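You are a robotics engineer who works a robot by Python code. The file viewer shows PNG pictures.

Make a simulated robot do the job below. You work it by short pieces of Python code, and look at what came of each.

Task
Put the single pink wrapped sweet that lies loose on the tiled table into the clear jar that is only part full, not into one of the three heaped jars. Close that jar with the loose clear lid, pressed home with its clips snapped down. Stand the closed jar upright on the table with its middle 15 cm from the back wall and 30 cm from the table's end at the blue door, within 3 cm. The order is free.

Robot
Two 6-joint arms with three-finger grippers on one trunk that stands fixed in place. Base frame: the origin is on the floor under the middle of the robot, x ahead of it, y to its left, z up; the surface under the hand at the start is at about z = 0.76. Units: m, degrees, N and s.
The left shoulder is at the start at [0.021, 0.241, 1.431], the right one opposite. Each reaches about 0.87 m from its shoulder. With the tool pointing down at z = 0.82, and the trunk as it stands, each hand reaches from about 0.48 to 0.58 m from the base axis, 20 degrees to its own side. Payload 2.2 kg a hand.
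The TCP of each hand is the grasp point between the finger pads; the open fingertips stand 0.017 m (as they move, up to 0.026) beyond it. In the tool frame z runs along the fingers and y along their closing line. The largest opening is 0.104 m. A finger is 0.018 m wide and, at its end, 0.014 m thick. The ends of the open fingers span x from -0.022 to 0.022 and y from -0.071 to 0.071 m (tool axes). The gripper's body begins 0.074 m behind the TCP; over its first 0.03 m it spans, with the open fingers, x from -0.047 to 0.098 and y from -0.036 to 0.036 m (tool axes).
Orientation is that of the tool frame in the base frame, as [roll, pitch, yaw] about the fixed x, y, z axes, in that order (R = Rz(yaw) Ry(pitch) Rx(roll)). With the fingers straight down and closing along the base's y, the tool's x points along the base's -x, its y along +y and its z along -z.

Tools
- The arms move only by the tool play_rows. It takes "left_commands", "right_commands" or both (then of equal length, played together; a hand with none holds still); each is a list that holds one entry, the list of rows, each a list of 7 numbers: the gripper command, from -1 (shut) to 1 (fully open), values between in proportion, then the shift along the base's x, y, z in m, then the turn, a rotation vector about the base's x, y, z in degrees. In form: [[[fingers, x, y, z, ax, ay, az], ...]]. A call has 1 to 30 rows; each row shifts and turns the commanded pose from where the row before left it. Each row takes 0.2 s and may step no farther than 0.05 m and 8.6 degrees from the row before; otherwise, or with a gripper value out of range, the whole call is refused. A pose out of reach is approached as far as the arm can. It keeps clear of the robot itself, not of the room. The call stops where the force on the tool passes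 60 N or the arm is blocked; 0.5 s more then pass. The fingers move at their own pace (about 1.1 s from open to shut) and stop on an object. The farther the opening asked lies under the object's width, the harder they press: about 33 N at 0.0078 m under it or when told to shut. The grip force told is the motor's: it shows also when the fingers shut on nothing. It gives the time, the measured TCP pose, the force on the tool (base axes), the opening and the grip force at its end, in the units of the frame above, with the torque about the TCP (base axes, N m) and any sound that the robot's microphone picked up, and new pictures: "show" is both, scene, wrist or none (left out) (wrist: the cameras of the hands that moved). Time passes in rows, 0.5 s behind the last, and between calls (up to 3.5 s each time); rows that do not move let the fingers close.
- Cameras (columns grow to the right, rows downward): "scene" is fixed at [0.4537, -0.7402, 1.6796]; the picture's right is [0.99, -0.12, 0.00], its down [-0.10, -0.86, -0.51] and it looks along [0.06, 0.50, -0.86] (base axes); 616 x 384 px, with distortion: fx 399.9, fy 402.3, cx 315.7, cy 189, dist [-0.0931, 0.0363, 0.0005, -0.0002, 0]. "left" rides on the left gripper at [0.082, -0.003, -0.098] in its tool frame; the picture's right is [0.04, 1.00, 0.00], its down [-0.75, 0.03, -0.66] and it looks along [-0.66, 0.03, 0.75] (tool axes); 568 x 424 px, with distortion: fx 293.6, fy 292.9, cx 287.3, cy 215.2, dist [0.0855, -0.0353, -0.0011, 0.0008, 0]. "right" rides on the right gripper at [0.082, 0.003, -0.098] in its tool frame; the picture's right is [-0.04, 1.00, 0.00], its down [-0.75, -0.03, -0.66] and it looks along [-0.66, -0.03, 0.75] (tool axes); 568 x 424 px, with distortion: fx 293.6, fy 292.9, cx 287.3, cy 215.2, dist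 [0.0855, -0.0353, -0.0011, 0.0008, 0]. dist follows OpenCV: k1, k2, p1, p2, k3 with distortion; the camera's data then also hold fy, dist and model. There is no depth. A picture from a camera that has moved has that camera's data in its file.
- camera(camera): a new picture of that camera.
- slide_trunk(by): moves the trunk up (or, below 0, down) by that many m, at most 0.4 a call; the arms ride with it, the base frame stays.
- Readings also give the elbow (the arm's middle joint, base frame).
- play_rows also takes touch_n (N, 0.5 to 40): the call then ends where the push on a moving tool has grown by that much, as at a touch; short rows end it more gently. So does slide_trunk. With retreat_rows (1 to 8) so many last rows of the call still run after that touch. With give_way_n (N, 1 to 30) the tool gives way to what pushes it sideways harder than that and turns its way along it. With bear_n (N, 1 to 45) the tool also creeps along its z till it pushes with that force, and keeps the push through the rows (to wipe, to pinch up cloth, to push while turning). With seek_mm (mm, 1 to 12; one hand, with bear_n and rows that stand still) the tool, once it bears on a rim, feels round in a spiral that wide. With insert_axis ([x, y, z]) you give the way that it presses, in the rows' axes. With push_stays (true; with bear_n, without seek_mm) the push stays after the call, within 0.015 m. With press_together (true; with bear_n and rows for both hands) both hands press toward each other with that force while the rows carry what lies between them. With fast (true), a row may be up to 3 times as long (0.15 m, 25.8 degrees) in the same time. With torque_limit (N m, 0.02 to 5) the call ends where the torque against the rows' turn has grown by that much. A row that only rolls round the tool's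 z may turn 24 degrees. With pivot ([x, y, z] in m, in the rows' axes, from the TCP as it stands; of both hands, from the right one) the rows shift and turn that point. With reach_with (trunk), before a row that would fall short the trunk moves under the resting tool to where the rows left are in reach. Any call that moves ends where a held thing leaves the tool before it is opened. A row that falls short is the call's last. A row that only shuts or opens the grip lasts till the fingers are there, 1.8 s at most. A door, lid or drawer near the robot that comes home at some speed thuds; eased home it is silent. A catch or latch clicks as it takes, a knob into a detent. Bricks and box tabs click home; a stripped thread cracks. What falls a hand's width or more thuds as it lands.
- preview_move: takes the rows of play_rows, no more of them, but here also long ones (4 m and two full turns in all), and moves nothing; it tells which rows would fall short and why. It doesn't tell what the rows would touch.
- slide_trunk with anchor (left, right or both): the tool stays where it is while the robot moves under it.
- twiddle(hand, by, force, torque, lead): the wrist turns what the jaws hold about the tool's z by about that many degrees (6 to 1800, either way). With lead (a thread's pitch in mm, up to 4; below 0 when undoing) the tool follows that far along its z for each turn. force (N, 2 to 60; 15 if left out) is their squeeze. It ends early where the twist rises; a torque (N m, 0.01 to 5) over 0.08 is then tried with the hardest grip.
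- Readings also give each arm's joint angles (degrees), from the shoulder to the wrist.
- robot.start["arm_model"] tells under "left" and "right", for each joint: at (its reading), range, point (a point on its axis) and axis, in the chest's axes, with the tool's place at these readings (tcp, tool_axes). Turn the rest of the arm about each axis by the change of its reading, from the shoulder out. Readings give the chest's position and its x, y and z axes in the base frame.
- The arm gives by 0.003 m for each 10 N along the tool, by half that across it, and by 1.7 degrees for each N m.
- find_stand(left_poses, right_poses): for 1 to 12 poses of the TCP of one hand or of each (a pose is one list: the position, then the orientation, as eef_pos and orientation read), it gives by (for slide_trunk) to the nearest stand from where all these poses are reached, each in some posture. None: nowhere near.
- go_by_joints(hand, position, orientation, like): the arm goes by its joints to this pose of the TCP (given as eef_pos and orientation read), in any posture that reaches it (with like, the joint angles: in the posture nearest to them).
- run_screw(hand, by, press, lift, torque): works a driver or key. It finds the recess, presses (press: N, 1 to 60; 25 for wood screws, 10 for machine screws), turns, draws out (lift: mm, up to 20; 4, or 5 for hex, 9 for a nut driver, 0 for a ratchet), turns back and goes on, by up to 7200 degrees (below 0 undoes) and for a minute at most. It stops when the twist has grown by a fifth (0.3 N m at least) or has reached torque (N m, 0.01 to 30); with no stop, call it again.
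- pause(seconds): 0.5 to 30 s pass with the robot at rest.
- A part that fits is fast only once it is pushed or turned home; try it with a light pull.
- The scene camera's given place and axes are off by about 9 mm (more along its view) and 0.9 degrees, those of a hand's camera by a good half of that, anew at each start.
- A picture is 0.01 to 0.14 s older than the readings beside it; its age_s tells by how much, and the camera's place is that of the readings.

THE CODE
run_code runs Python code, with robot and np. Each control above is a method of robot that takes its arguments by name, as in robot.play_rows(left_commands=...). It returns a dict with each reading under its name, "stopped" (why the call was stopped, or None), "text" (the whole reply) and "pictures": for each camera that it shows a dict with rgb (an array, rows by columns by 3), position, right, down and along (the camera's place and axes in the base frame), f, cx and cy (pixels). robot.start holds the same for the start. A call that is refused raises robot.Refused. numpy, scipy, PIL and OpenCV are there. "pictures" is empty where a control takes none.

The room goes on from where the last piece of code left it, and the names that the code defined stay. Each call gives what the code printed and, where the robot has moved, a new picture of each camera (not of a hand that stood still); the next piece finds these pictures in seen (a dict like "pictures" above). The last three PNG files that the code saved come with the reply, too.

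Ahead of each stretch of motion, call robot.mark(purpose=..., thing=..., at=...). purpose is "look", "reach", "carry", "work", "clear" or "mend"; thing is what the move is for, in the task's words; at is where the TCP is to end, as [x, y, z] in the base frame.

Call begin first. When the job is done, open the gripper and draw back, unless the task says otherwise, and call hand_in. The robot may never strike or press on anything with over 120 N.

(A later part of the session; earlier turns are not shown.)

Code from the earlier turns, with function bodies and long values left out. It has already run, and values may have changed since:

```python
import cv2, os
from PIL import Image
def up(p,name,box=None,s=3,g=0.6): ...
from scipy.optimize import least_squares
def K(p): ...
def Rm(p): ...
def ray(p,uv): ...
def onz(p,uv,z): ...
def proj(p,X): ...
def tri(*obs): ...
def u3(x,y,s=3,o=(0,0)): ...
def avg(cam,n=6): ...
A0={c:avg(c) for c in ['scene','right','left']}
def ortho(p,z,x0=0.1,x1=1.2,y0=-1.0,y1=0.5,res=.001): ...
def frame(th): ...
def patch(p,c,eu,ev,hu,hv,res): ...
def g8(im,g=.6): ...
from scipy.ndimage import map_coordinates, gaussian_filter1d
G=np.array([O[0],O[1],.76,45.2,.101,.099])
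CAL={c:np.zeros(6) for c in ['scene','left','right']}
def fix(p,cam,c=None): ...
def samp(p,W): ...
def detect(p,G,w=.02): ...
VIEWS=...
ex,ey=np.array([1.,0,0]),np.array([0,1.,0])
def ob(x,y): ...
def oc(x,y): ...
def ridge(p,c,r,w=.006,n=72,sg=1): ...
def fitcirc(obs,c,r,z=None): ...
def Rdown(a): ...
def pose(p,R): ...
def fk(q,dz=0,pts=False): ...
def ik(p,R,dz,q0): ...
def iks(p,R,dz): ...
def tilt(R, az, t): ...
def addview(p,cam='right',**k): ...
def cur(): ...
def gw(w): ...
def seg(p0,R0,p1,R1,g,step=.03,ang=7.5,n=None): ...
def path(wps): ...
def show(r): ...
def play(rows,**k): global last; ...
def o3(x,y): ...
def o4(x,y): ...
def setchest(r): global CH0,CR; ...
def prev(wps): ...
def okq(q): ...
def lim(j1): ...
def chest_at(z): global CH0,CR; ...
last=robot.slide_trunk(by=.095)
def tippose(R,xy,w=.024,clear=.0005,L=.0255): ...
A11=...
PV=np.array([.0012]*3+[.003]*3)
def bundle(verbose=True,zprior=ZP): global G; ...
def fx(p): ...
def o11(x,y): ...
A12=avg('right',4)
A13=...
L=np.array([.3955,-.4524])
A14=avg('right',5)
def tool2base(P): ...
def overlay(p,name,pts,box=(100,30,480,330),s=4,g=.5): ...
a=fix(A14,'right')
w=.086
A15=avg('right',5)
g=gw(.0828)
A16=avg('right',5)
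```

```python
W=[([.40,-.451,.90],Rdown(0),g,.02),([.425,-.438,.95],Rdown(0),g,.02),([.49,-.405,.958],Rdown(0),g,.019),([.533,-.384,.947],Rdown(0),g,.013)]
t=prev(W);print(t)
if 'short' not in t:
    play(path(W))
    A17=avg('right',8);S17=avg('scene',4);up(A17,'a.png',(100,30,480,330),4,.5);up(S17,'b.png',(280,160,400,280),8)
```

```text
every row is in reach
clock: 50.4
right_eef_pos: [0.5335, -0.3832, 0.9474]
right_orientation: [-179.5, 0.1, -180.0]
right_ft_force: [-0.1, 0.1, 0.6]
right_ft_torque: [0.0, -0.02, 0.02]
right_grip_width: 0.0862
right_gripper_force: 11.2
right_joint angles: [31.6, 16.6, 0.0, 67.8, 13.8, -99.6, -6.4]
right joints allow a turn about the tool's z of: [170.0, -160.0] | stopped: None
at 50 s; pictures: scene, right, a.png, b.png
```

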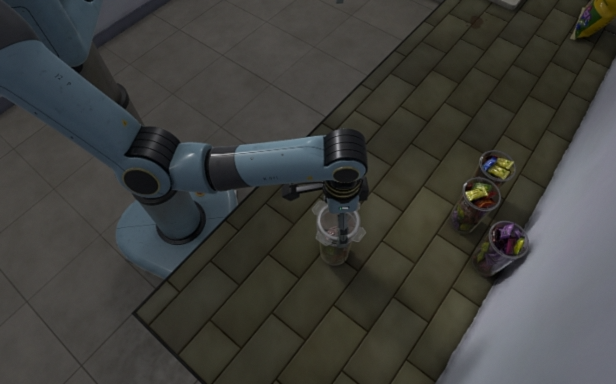

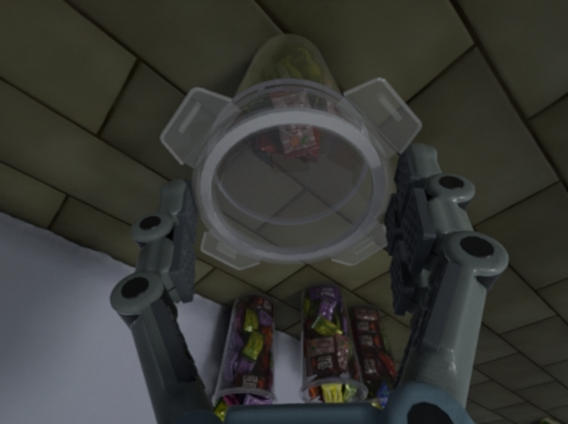

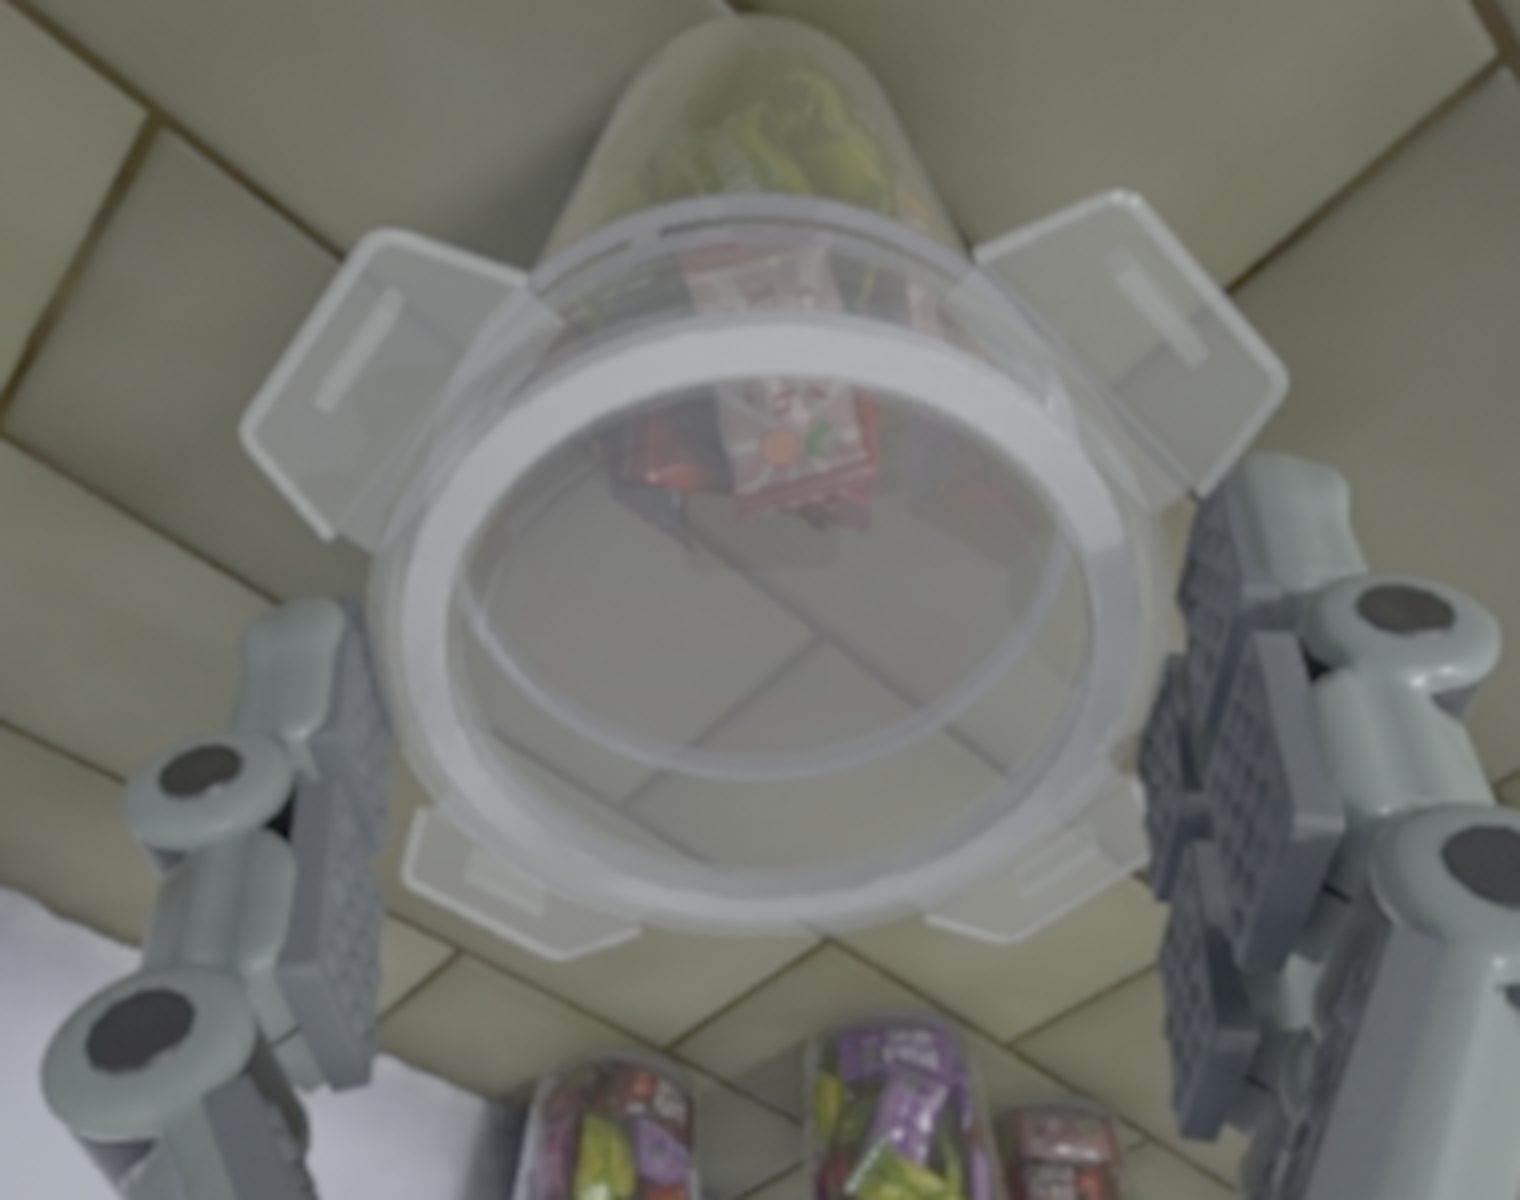

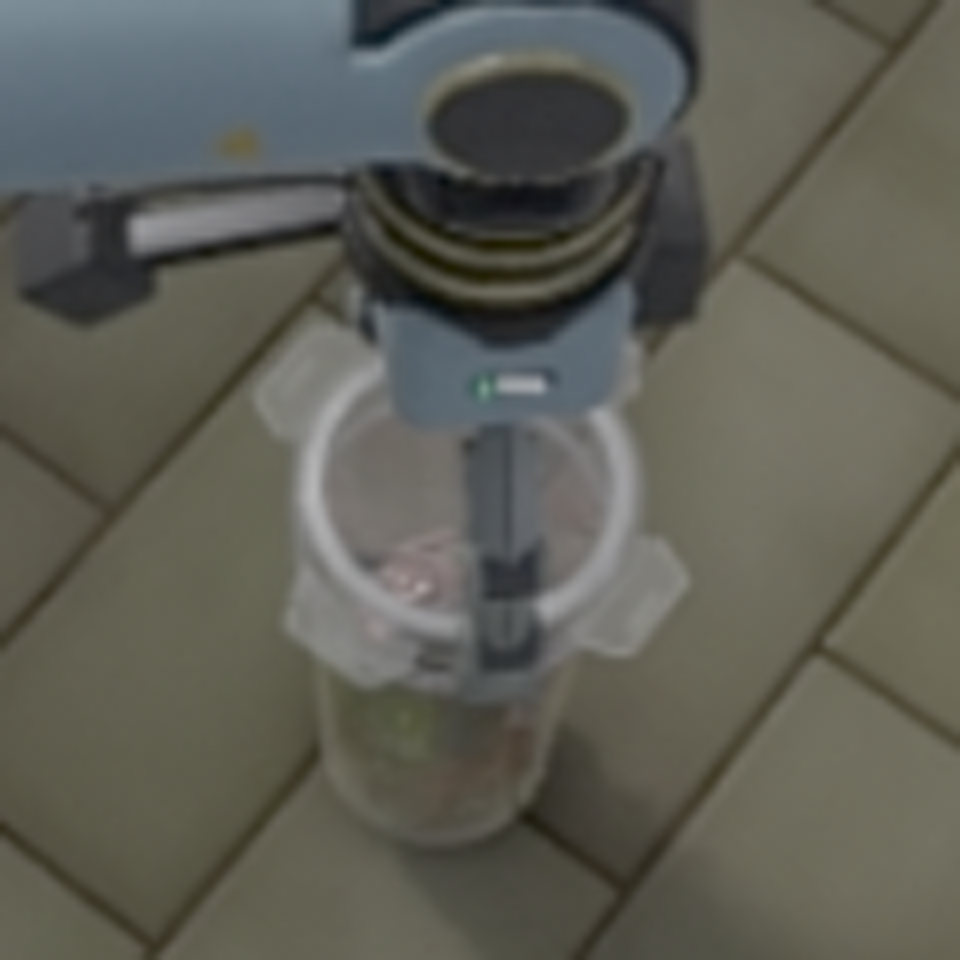

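```python
VIEWS.append(('right',A14,detect(fix(A14,'right'),G,.01)));D=addview(A17,verbose=False);print(D[-2:]*1000,CAL['right'])
def edge(p,c,r,w=.003,n=90,sg=1,angs=None):
    out=[]
    for a in (np.linspace(0,2*np.pi,n,endpoint=False) if angs is None else np.radians(angs)):
        d=np.array([np.cos(a),np.sin(a),0]);s=np.arange(-w,w,.0001)
        v=samp(p,c+(r+s)[:,None]*d)[:,2]
        if np.isnan(v).any(): continue
        v=sg*gaussian_filter1d(v,3,order=1);m=v.argmax()
        if 2<m<len(s)-3: out.append(proj(p,c+(r+s[m])*d))
    return np.array(out)
c,r_=np.array([.3955,-.4528,.771]),.0375
for it in range(3):
    x,e=fitcirc([(fx(p),edge(fx(p),c,r_)) for p in (A13,A14,A0['right'],A0['scene'])],c,r_);c,r_=x[:3],x[3]
print('lid ring on table',x,e);RL=r_
def fitR(p,c,R,w=.003,**k):
    c=np.array(c,float)
    for it in range(3):
        uv=edge(p,c,R,w,**k)
        s=least_squares(lambda x:(np.linalg.norm(onz(p,uv,x[2])[:,:2]-x[:2],axis=1)-R)*1000,c,loss='cauchy',f_scale=.3,x_scale=.01);c=s.x
    return c,np.median(abs(s.fun))
for p in (A13,A14): print(fitR(fx(p),c,RL))
a=fx(A17)
cl,e=fitR(a,[.533,-.383,.935],RL);print('lid',cl,e)
for p in (A11,A12): print('rim',fitR(fx(p),[.5335,-.384,.906],.0395))
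cj,e=fitR(a,[.5335,-.384,.906],.0395,w=.002,angs=np.r_[-70:70:3,160:200:3]);print('rim',cj,e)
def circ(c,r,n=60): t=np.linspace(0,2*np.pi,n,endpoint=False);return np.array(c)+r*np.c_[np.cos(t),np.sin(t),0*t]
overlay(a,'a.png',np.r_[circ(cl,RL),circ(cj,.0395)])
```

```text
[[-0.1606  0.1503  0.4447  1.4788  0.5142 -0.161 ]
 [ 0.4277  0.6881 -0.257  -1.5867 -1.8863 -1.189 ]] [-0.0028 -0.0039  0.0004  0.0008  0.0052  0.0059]
lid ring on table [ 0.3955 -0.4528  0.7716  0.0372] 0.2045941234374571
(array([ 0.3951, -0.4526,  0.772 ]), np.float64(0.09941526046070015))
(array([ 0.3955, -0.4526,  0.7717]), np.float64(0.09947930785083811))
lid [ 0.5331 -0.3827  0.9355] 0.19927115805636053
rim (array([ 0.5332, -0.3842,  0.906 ]), np.float64(0.30167144534874735))
rim (array([ 0.5332, -0.3844,  0.9067]), np.float64(0.25719112313270925))
rim [ 0.5328 -0.3844  0.907 ] 0.10208720503063207
at 50 s; pictures: a.png
```

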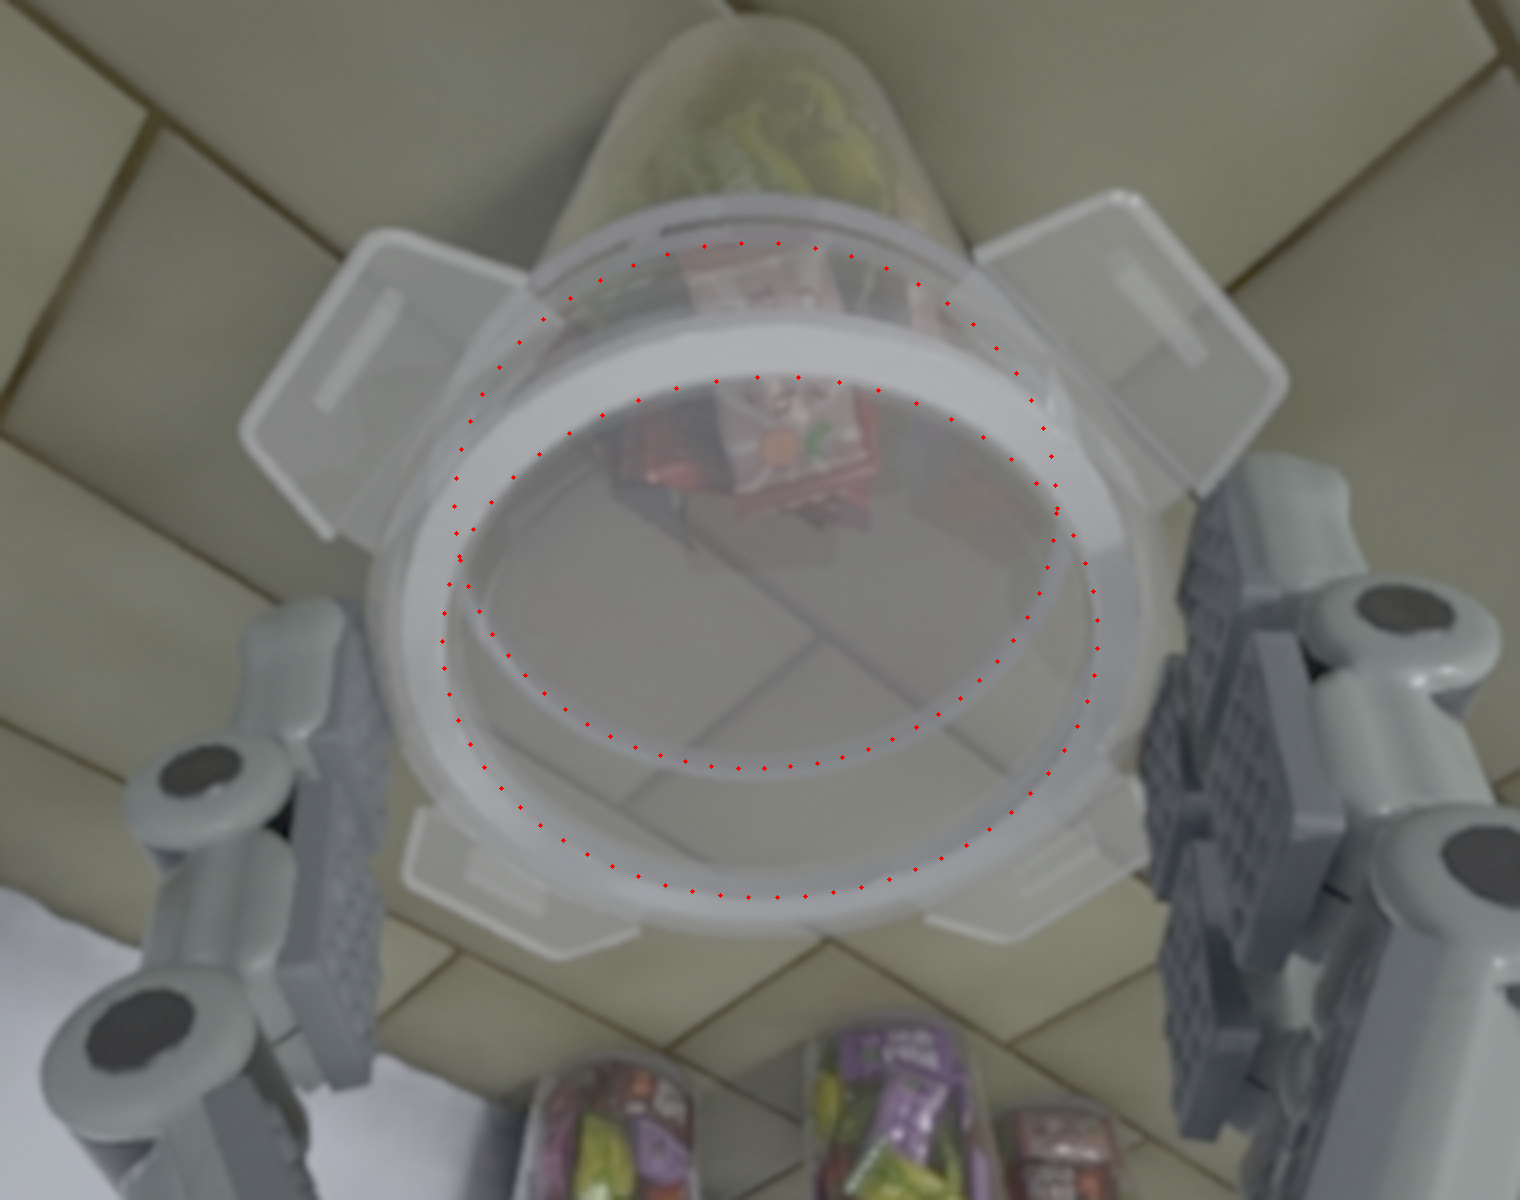

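```python
play([[g,0,-.0017/3,-.0155/3,.5/3,0,0]]*3)
def localize(p,cam='right'):
    D=detect(fix(p,cam),G,.01);eu,ev=frame(G[3])
    def res(x):
        W=onz(fix(p,cam,CAL[cam]+x),D[:,:2],G[2])-G[:3]
        e=np.where(D[:,2]==0,W@eu-D[:,3]*G[4],W@ev-D[:,3]*G[5])*1000*np.minimum(D[:,4],.8)
        return np.r_[np.sign(e)*np.sqrt(np.log1p((e/.3)**2)),x/PV]
    s=least_squares(res,np.zeros(6),x_scale=.01);p['cal']=CAL[cam]+s.x;print('loc',len(D),(s.x*1000).round(1));return fx(p)
A18=avg('right',8);a=localize(A18)
cl,e=fitR(a,[.533,-.384,.920],RL);print('lid',cl,e)
cj,e=fitR(a,[.533,-.3844,.9065],.0395,w=.002,angs=np.r_[-50:50:3]);print('rim',cj,e)
overlay(a,'a.png',np.r_[circ(cl,RL),circ([.533,-.3844,.9065],.0395)])
```

```text
clock: 51.4
right_eef_pos: [0.5344, -0.3868, 0.9319]
right_orientation: [179.9, 0.2, 179.9]
right_ft_force: [-0.1, 0.1, 0.5]
right_ft_torque: [-0.02, -0.06, 0.03]
right_grip_width: 0.0862
right_gripper_force: 11.3
right_joint angles: [31.5, 16.5, 0.0, 65.0, 14.3, -96.8, -7.0]
right joints allow a turn about the tool's z of: [180.0, -160.0] | stopped: None 

loc 47 [ 0.5 -0.2 -1.7 -0.8 -0.4 -2.6]
lid [ 0.5325 -0.3842  0.9207] 0.1908157823287751
rim [ 0.5317 -0.3843  0.9085] 0.10132637981037987
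at 51 s; pictures: scene, right, a.png
```

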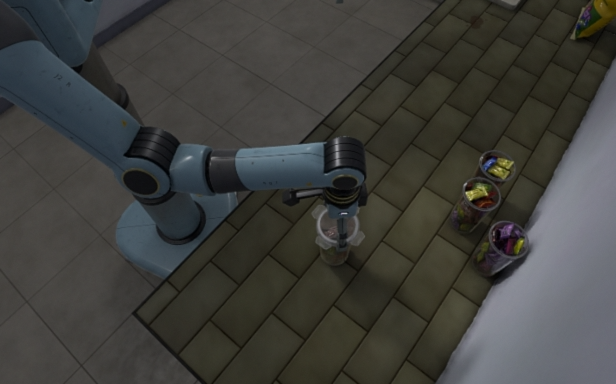

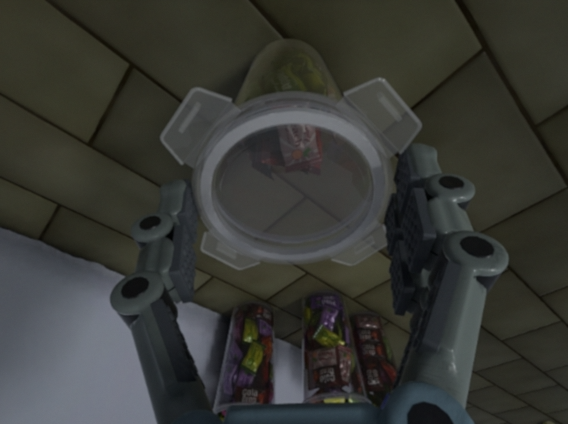

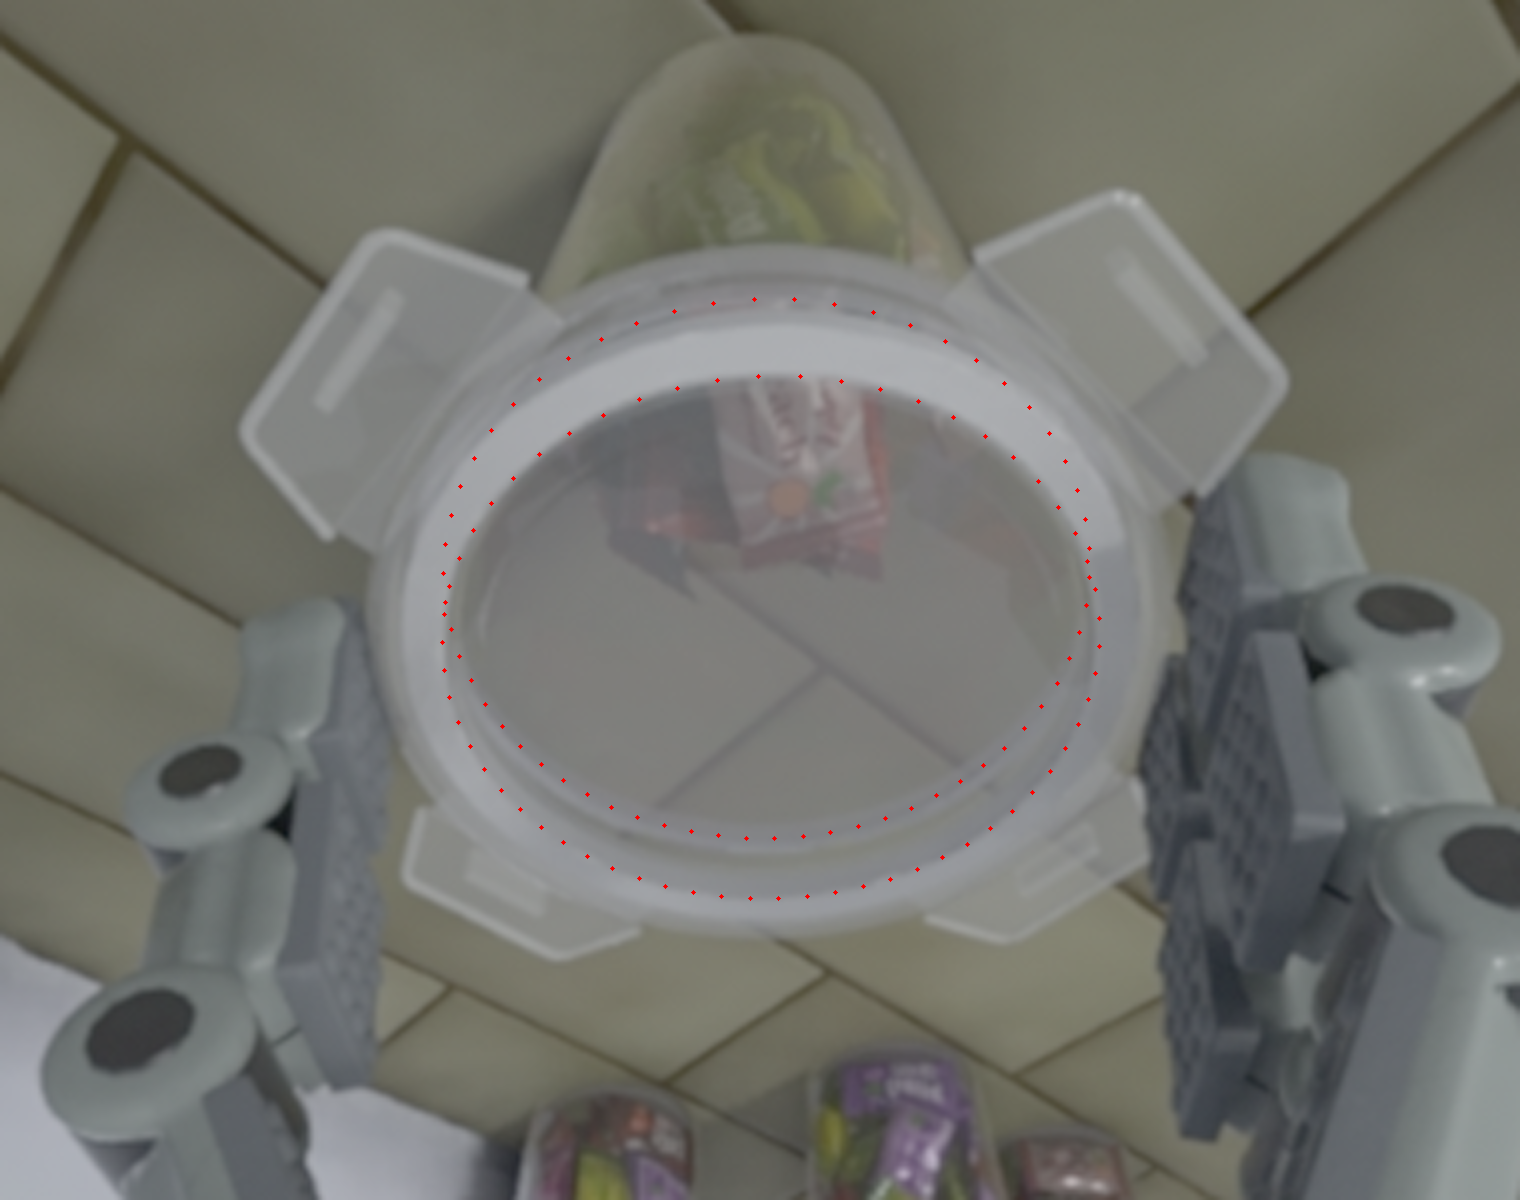

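```python
play([[g,.0002,0,-.0015,0,0,0]]*2+[[g,0,0,-.001,0,0,0]]*14,touch_n=6)
A19=avg('right',6);a=localize(A19)
cl,e=fitR(a,[.533,-.384,cur()[0][2]-.0115],RL);print('lid',cl,e)
up(A19,'a.png',(100,30,480,330),4,.5)
```

```text
clock: 53.8
right_eef_pos: [0.5324, -0.3846, 0.9261]
right_orientation: [179.8, 0.1, -180.0]
right_ft_force: [-0.8, -0.1, 1.2]
right_ft_torque: [0.07, 0.08, 0.05]
right_grip_width: 0.0862
right_gripper_force: 10.8
right_joint angles: [31.5, 16.4, 0.0, 63.9, 14.2, -95.9, -7.2]
right joints allow a turn about the tool's z of: [180.0, -160.0]
heard: snap
stopped in row 9 (right hand): the force on the tool changed by as much as was asked; the commanded pose now lies on the row's line, as far along as the tool got | stopped: stopped in row 9 (right hand): the force on the tool changed by as much as was asked; the commanded pose now lies on the row's line, as far along as the tool got 

loc 45 [-0.1  0.2 -0.5 -2.7 -1.6 -0.6]
lid [ 0.5325 -0.3844  0.9141] 0.10327565675955289
at 54 s; pictures: scene, right, a.png
```

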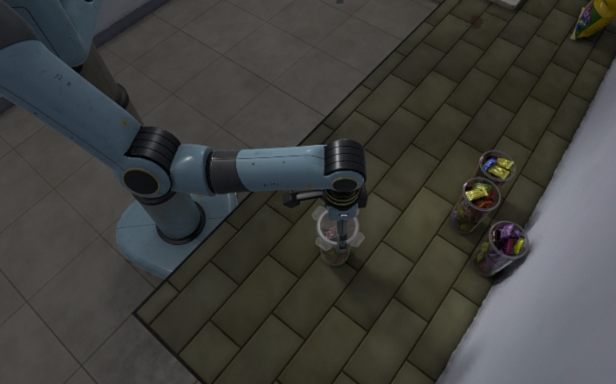

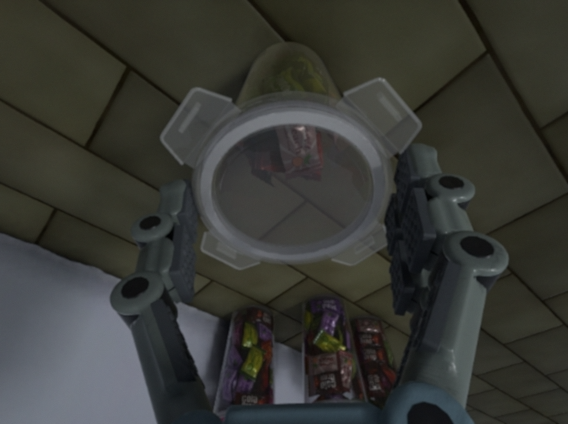

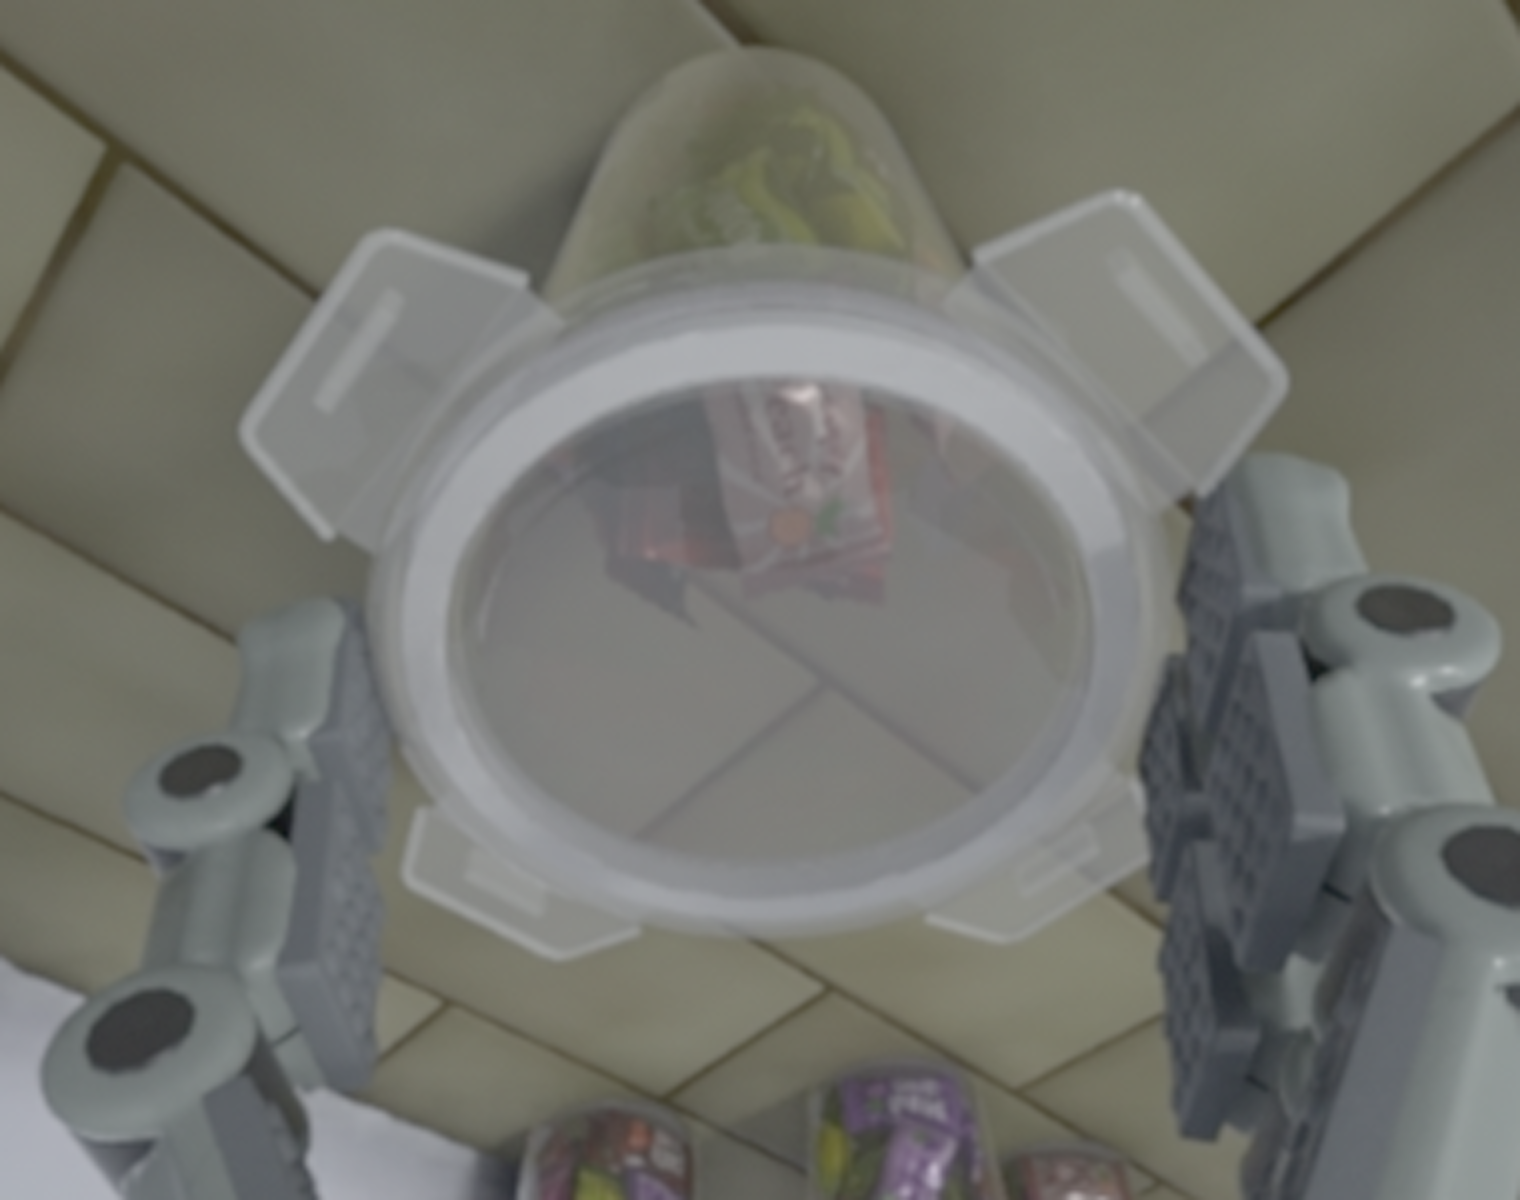

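```python
robot.mark(purpose='work',thing='loose clear lid',at=[.533,-.385,.922])
play([[g,0,0,0,0,0,0]]*6,bear_n=15)
A20=avg('right',6);a=localize(A20)
cl,e=fitR(a,[.533,-.384,cur()[0][2]-.0115],RL);print('lid',cl,e)
up(A20,'a.png',(100,30,480,330),4,.5);up(avg('scene',4),'b.png',(280,160,400,280),8)
```

```text
clock: 55.2
right_eef_pos: [0.5347, -0.3843, 0.9237]
right_orientation: [179.9, 0.5, -179.9]
right_ft_force: [-2.5, 0.5, 13.6]
right_mean force: [-2.0, 0.51, 11.1]
right_ft_torque: [0.12, 0.02, 0.02]
right_grip_width: 0.0864
right_gripper_force: 12.2
right_joint angles: [31.6, 16.4, 0.0, 63.3, 14.2, -95.1, -7.4]
right joints allow a turn about the tool's z of: [180.0, -160.0] | stopped: None 

loc 49 [ 0.6 -0.1 -1.  -2.5 -1.1 -1.2]
lid [ 0.5331 -0.3847  0.9138] 0.10411030634918314
at 55 s; pictures: scene, a.png, b.png
```

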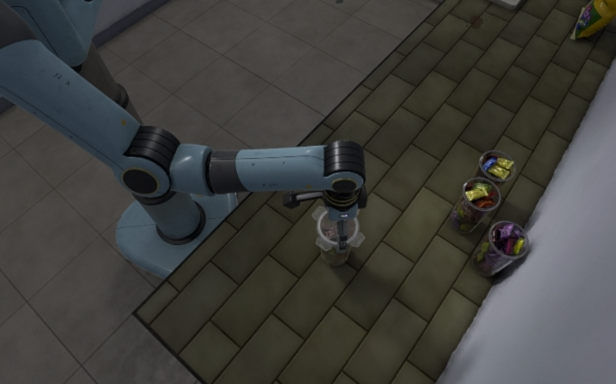

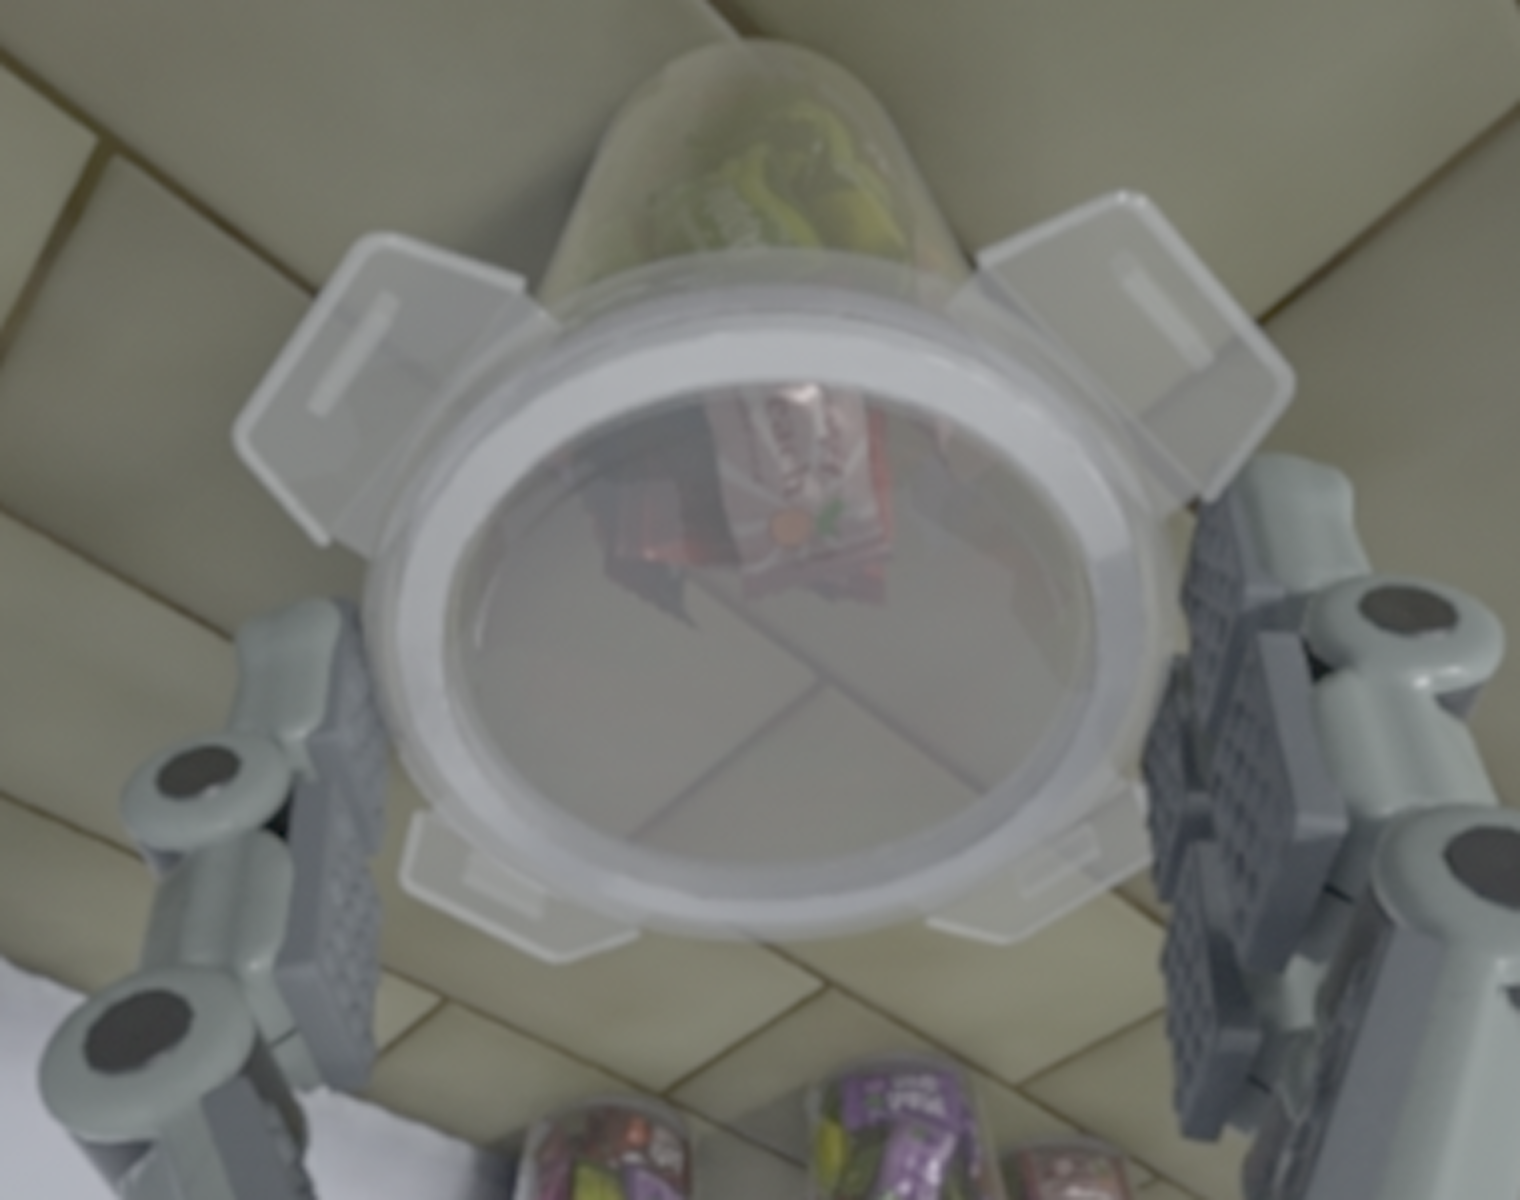

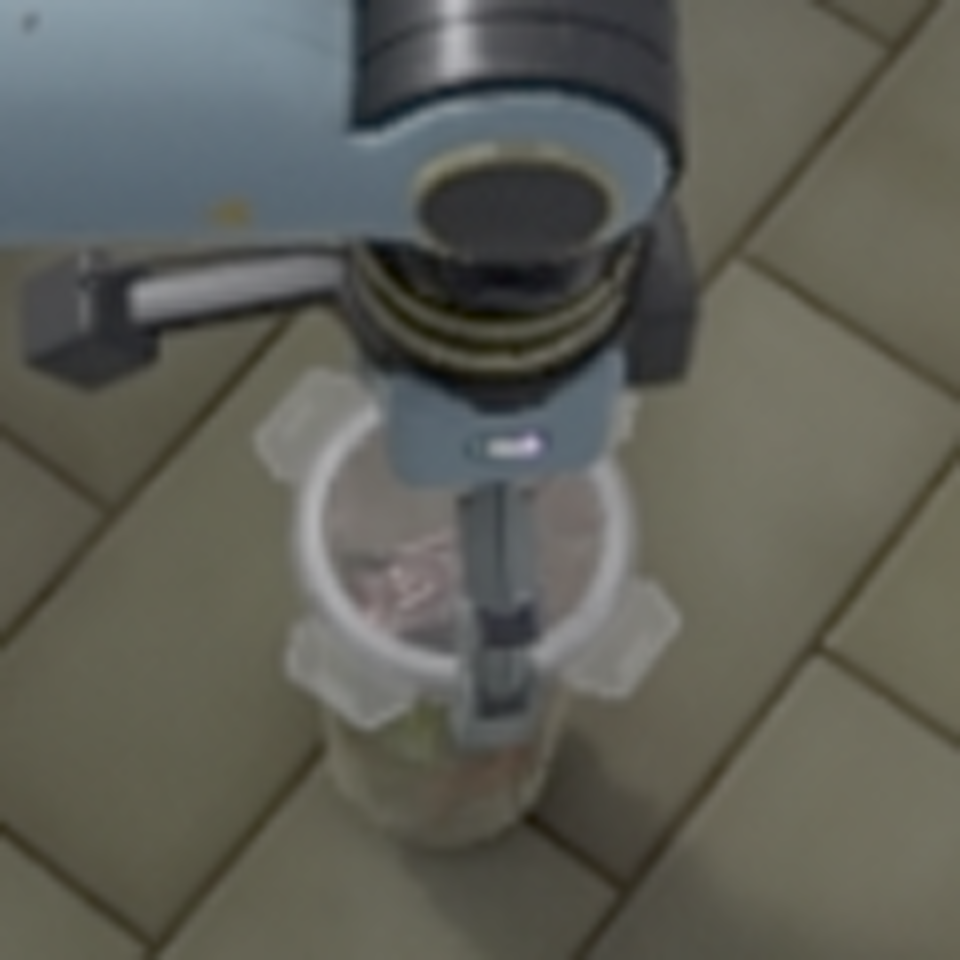

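```python
play([[g,0,0,.0025,0,0,0]]*3+[[g,0,0,0,0,0,0]]*3)
A21=avg('right',6);a=localize(A21)
cl,e=fitR(a,[.533,-.384,cur()[0][2]-.0105],RL);print('lid',cl,e)
Image.fromarray(np.hstack([cv2.resize(g8(p['rgb'][20:200,200:390],.5),None,fx=4,fy=4,interpolation=cv2.INTER_CUBIC) for p in (A20,A21)])).save('a.png')
```

```text
clock: 56.5
right_eef_pos: [0.5349, -0.3847, 0.9242]
right_orientation: [179.9, 0.3, -180.0]
right_ft_force: [0.9, -0.5, -1.4]
right_mean force: [0.21, 0.08, -0.72]
right_ft_torque: [0.04, -0.04, -0.01]
right_grip_width: 0.0864
right_gripper_force: 12.9
right_joint angles: [31.4, 16.4, 0.0, 63.9, 14.2, -95.6, -7.2]
right joints allow a turn about the tool's z of: [180.0, -160.0] | stopped: None 

loc 44 [ 0.3  0.1 -1.2 -3.3 -1.8  0.2]
lid [ 0.5325 -0.3847  0.9139] 0.1181468455967935
at 57 s; pictures: scene, a.png
```

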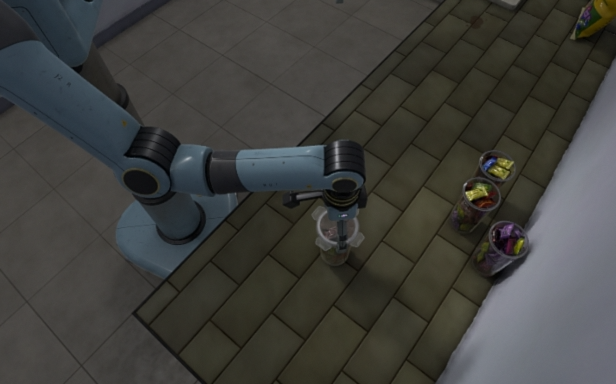

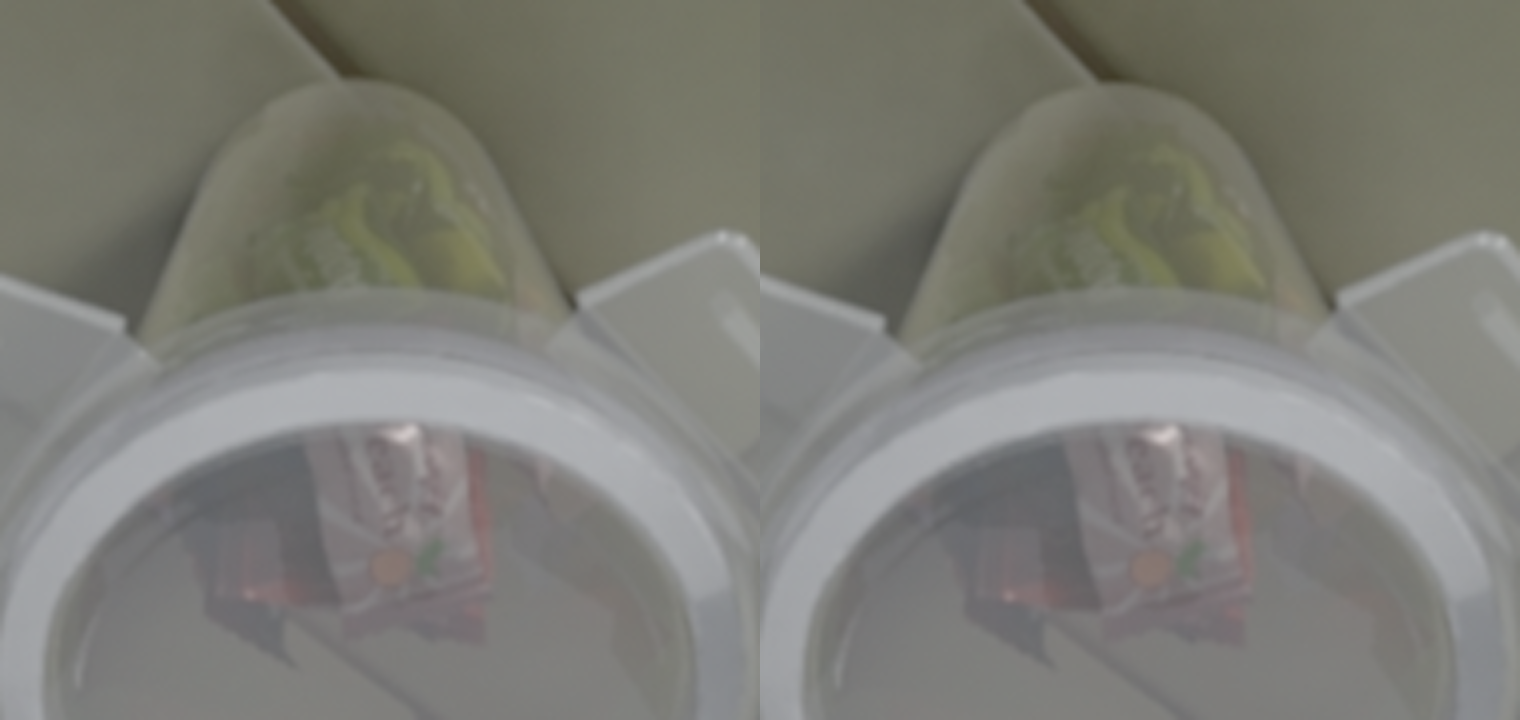

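```python
play([[g,0,0,.0025,0,0,0]]*2+[[g,0,0,0,0,0,0]]*3)
A22=avg('right',6);a=localize(A22)
cl,e=fitR(a,[.533,-.384,cur()[0][2]-.0105],RL);print('lid',cl,e)
Image.fromarray(np.hstack([cv2.resize(g8(p['rgb'][20:280,200:390],.5),None,fx=4,fy=4,interpolation=cv2.INTER_CUBIC) for p in (A21,A22)])).save('a.png')
```

```text
clock: 57.6
right_eef_pos: [0.5334, -0.3857, 0.9288]
right_orientation: [180.0, 0.2, -180.0]
right_ft_force: [0.0, -0.2, -1.7]
right_mean force: [0.02, 0.2, -1.9]
right_ft_torque: [0.0, 0.0, 0.02]
right_grip_width: 0.0864
right_gripper_force: 12.3
right_joint angles: [31.4, 16.6, 0.0, 64.6, 14.3, -96.4, -7.1]
right joints allow a turn about the tool's z of: [180.0, -160.0] | stopped: None 

loc 47 [-0.4  0.   0.1 -2.8 -2.6 -0.7]
lid [ 0.5324 -0.3854  0.9187] 0.10543175853162945
at 58 s; pictures: scene, right, a.png
```

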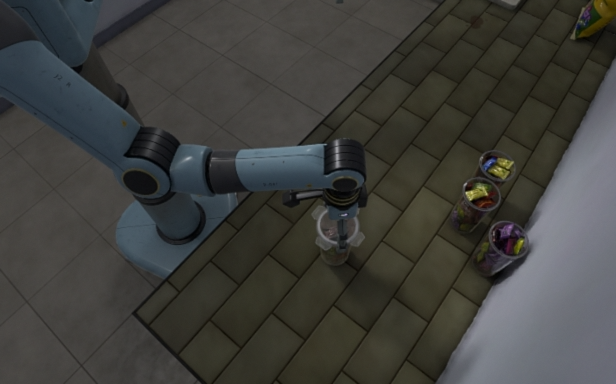

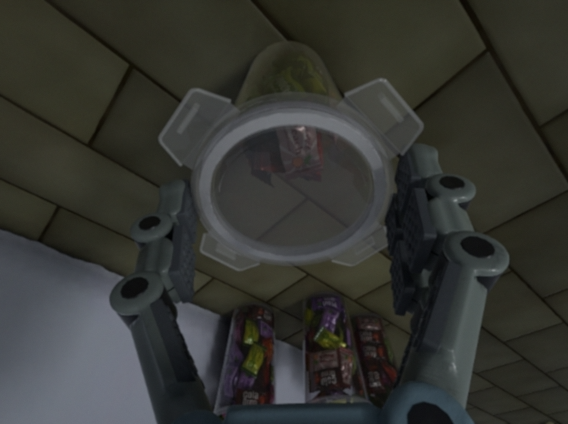

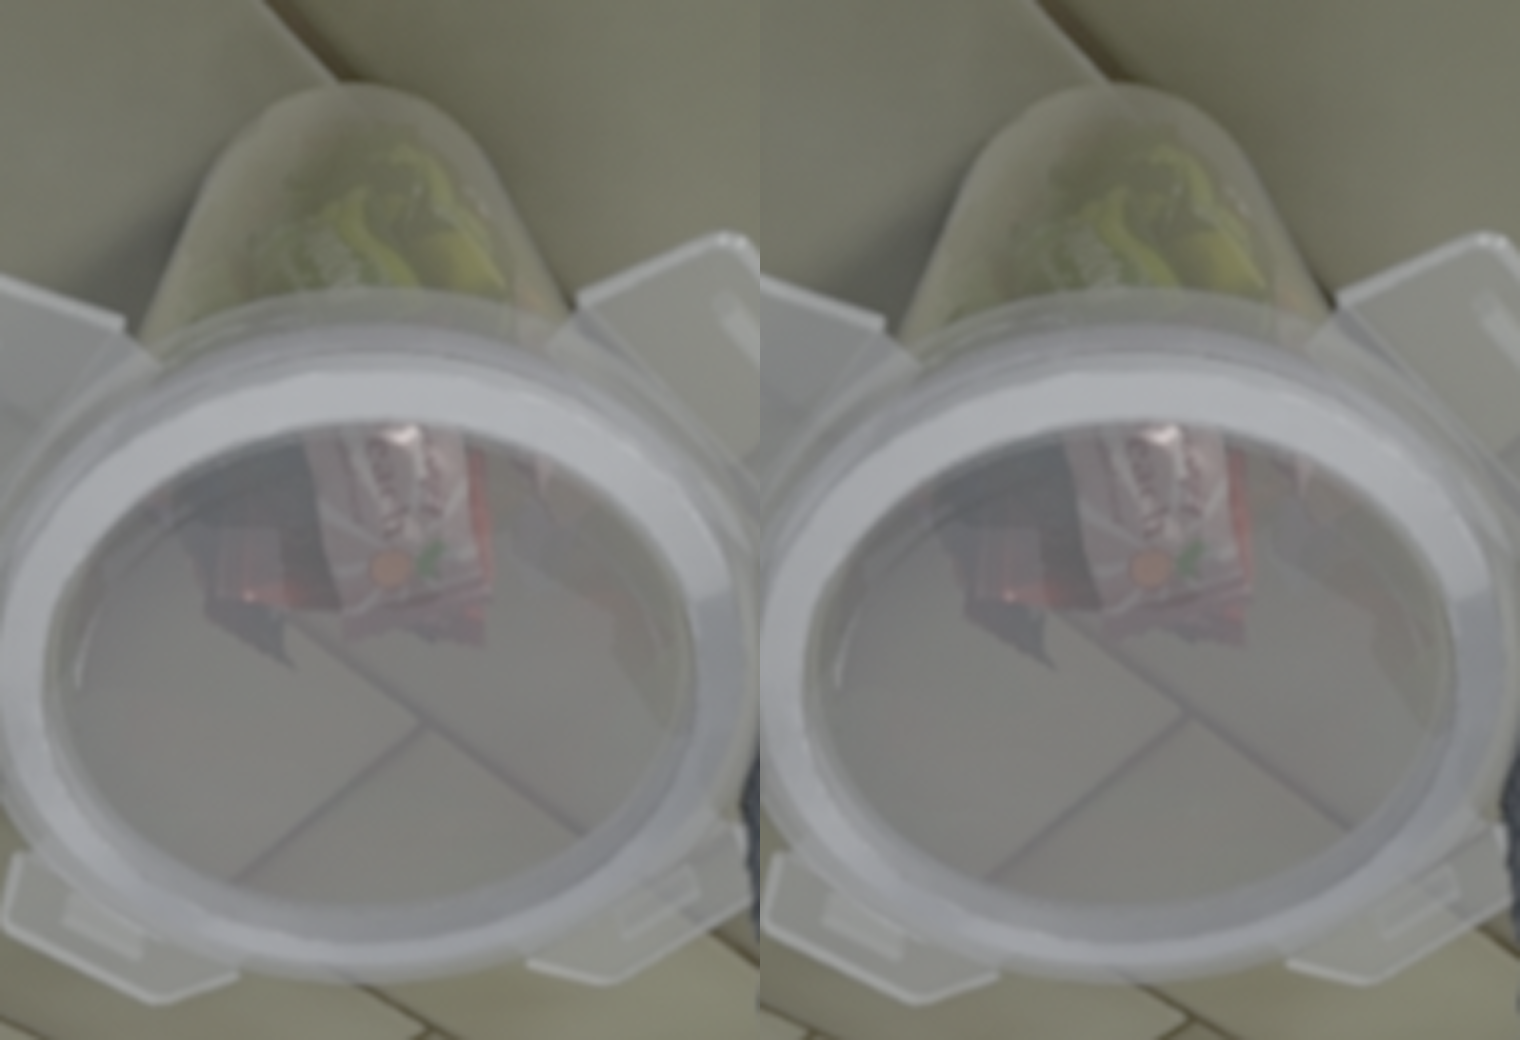

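```python
p,R=cur();gc=gw(.0935)
robot.mark(purpose='reach',thing='clips of the lid',at=[.533,-.385,.938])
rows=[[g,0,0,-.0026,0,0,0]]*2+[[g,0,0,0,0,0,0]]+[[gc,0,0,0,0,0,0]]*2+[[gc,0,0,.007,0,0,0]]*2+[[gc,0,0,.003,0,0,7.5]]+[[gc,0,0,0,0,0,15]]*2+[[gc,0,0,-.002,0,0,7.5]]
play(rows)
A23=avg('right',6);a=localize(A23)
cl,e=fitR(a,[.533,-.385,.914],RL);print('lid',cl,e,'reading frame',fitR(fix(A23,'right'),[.533,-.385,.914],RL))
up(A23,'a.png',(100,30,480,330),4,.5);up(avg('scene',4),'b.png',(280,160,400,280),8)
```

```text
clock: 60.4
right_eef_pos: [0.5334, -0.386, 0.9395]
right_orientation: [179.8, 0.2, -134.6]
right_ft_force: [0.2, 0.0, -0.2]
right_ft_torque: [-0.02, 0.02, 0.0]
right_grip_width: 0.094
right_gripper_force: 0.1
right_joint angles: [31.7, 16.9, 0.0, 65.9, 14.8, -98.2, -52.1]
right joints allow a turn about the tool's z of: [220.0, -120.0] | stopped: None 

loc 57 [ 1.5  0.9 -0.7 -0.6 -8.5 11.7]
lid [ 0.533  -0.3871  0.9135] 0.10237323616592992 reading frame (array([ 0.533 , -0.3876,  0.9123]), np.float64(0.10458025772663512))
at 60 s; pictures: scene, right, a.png, b.png
```

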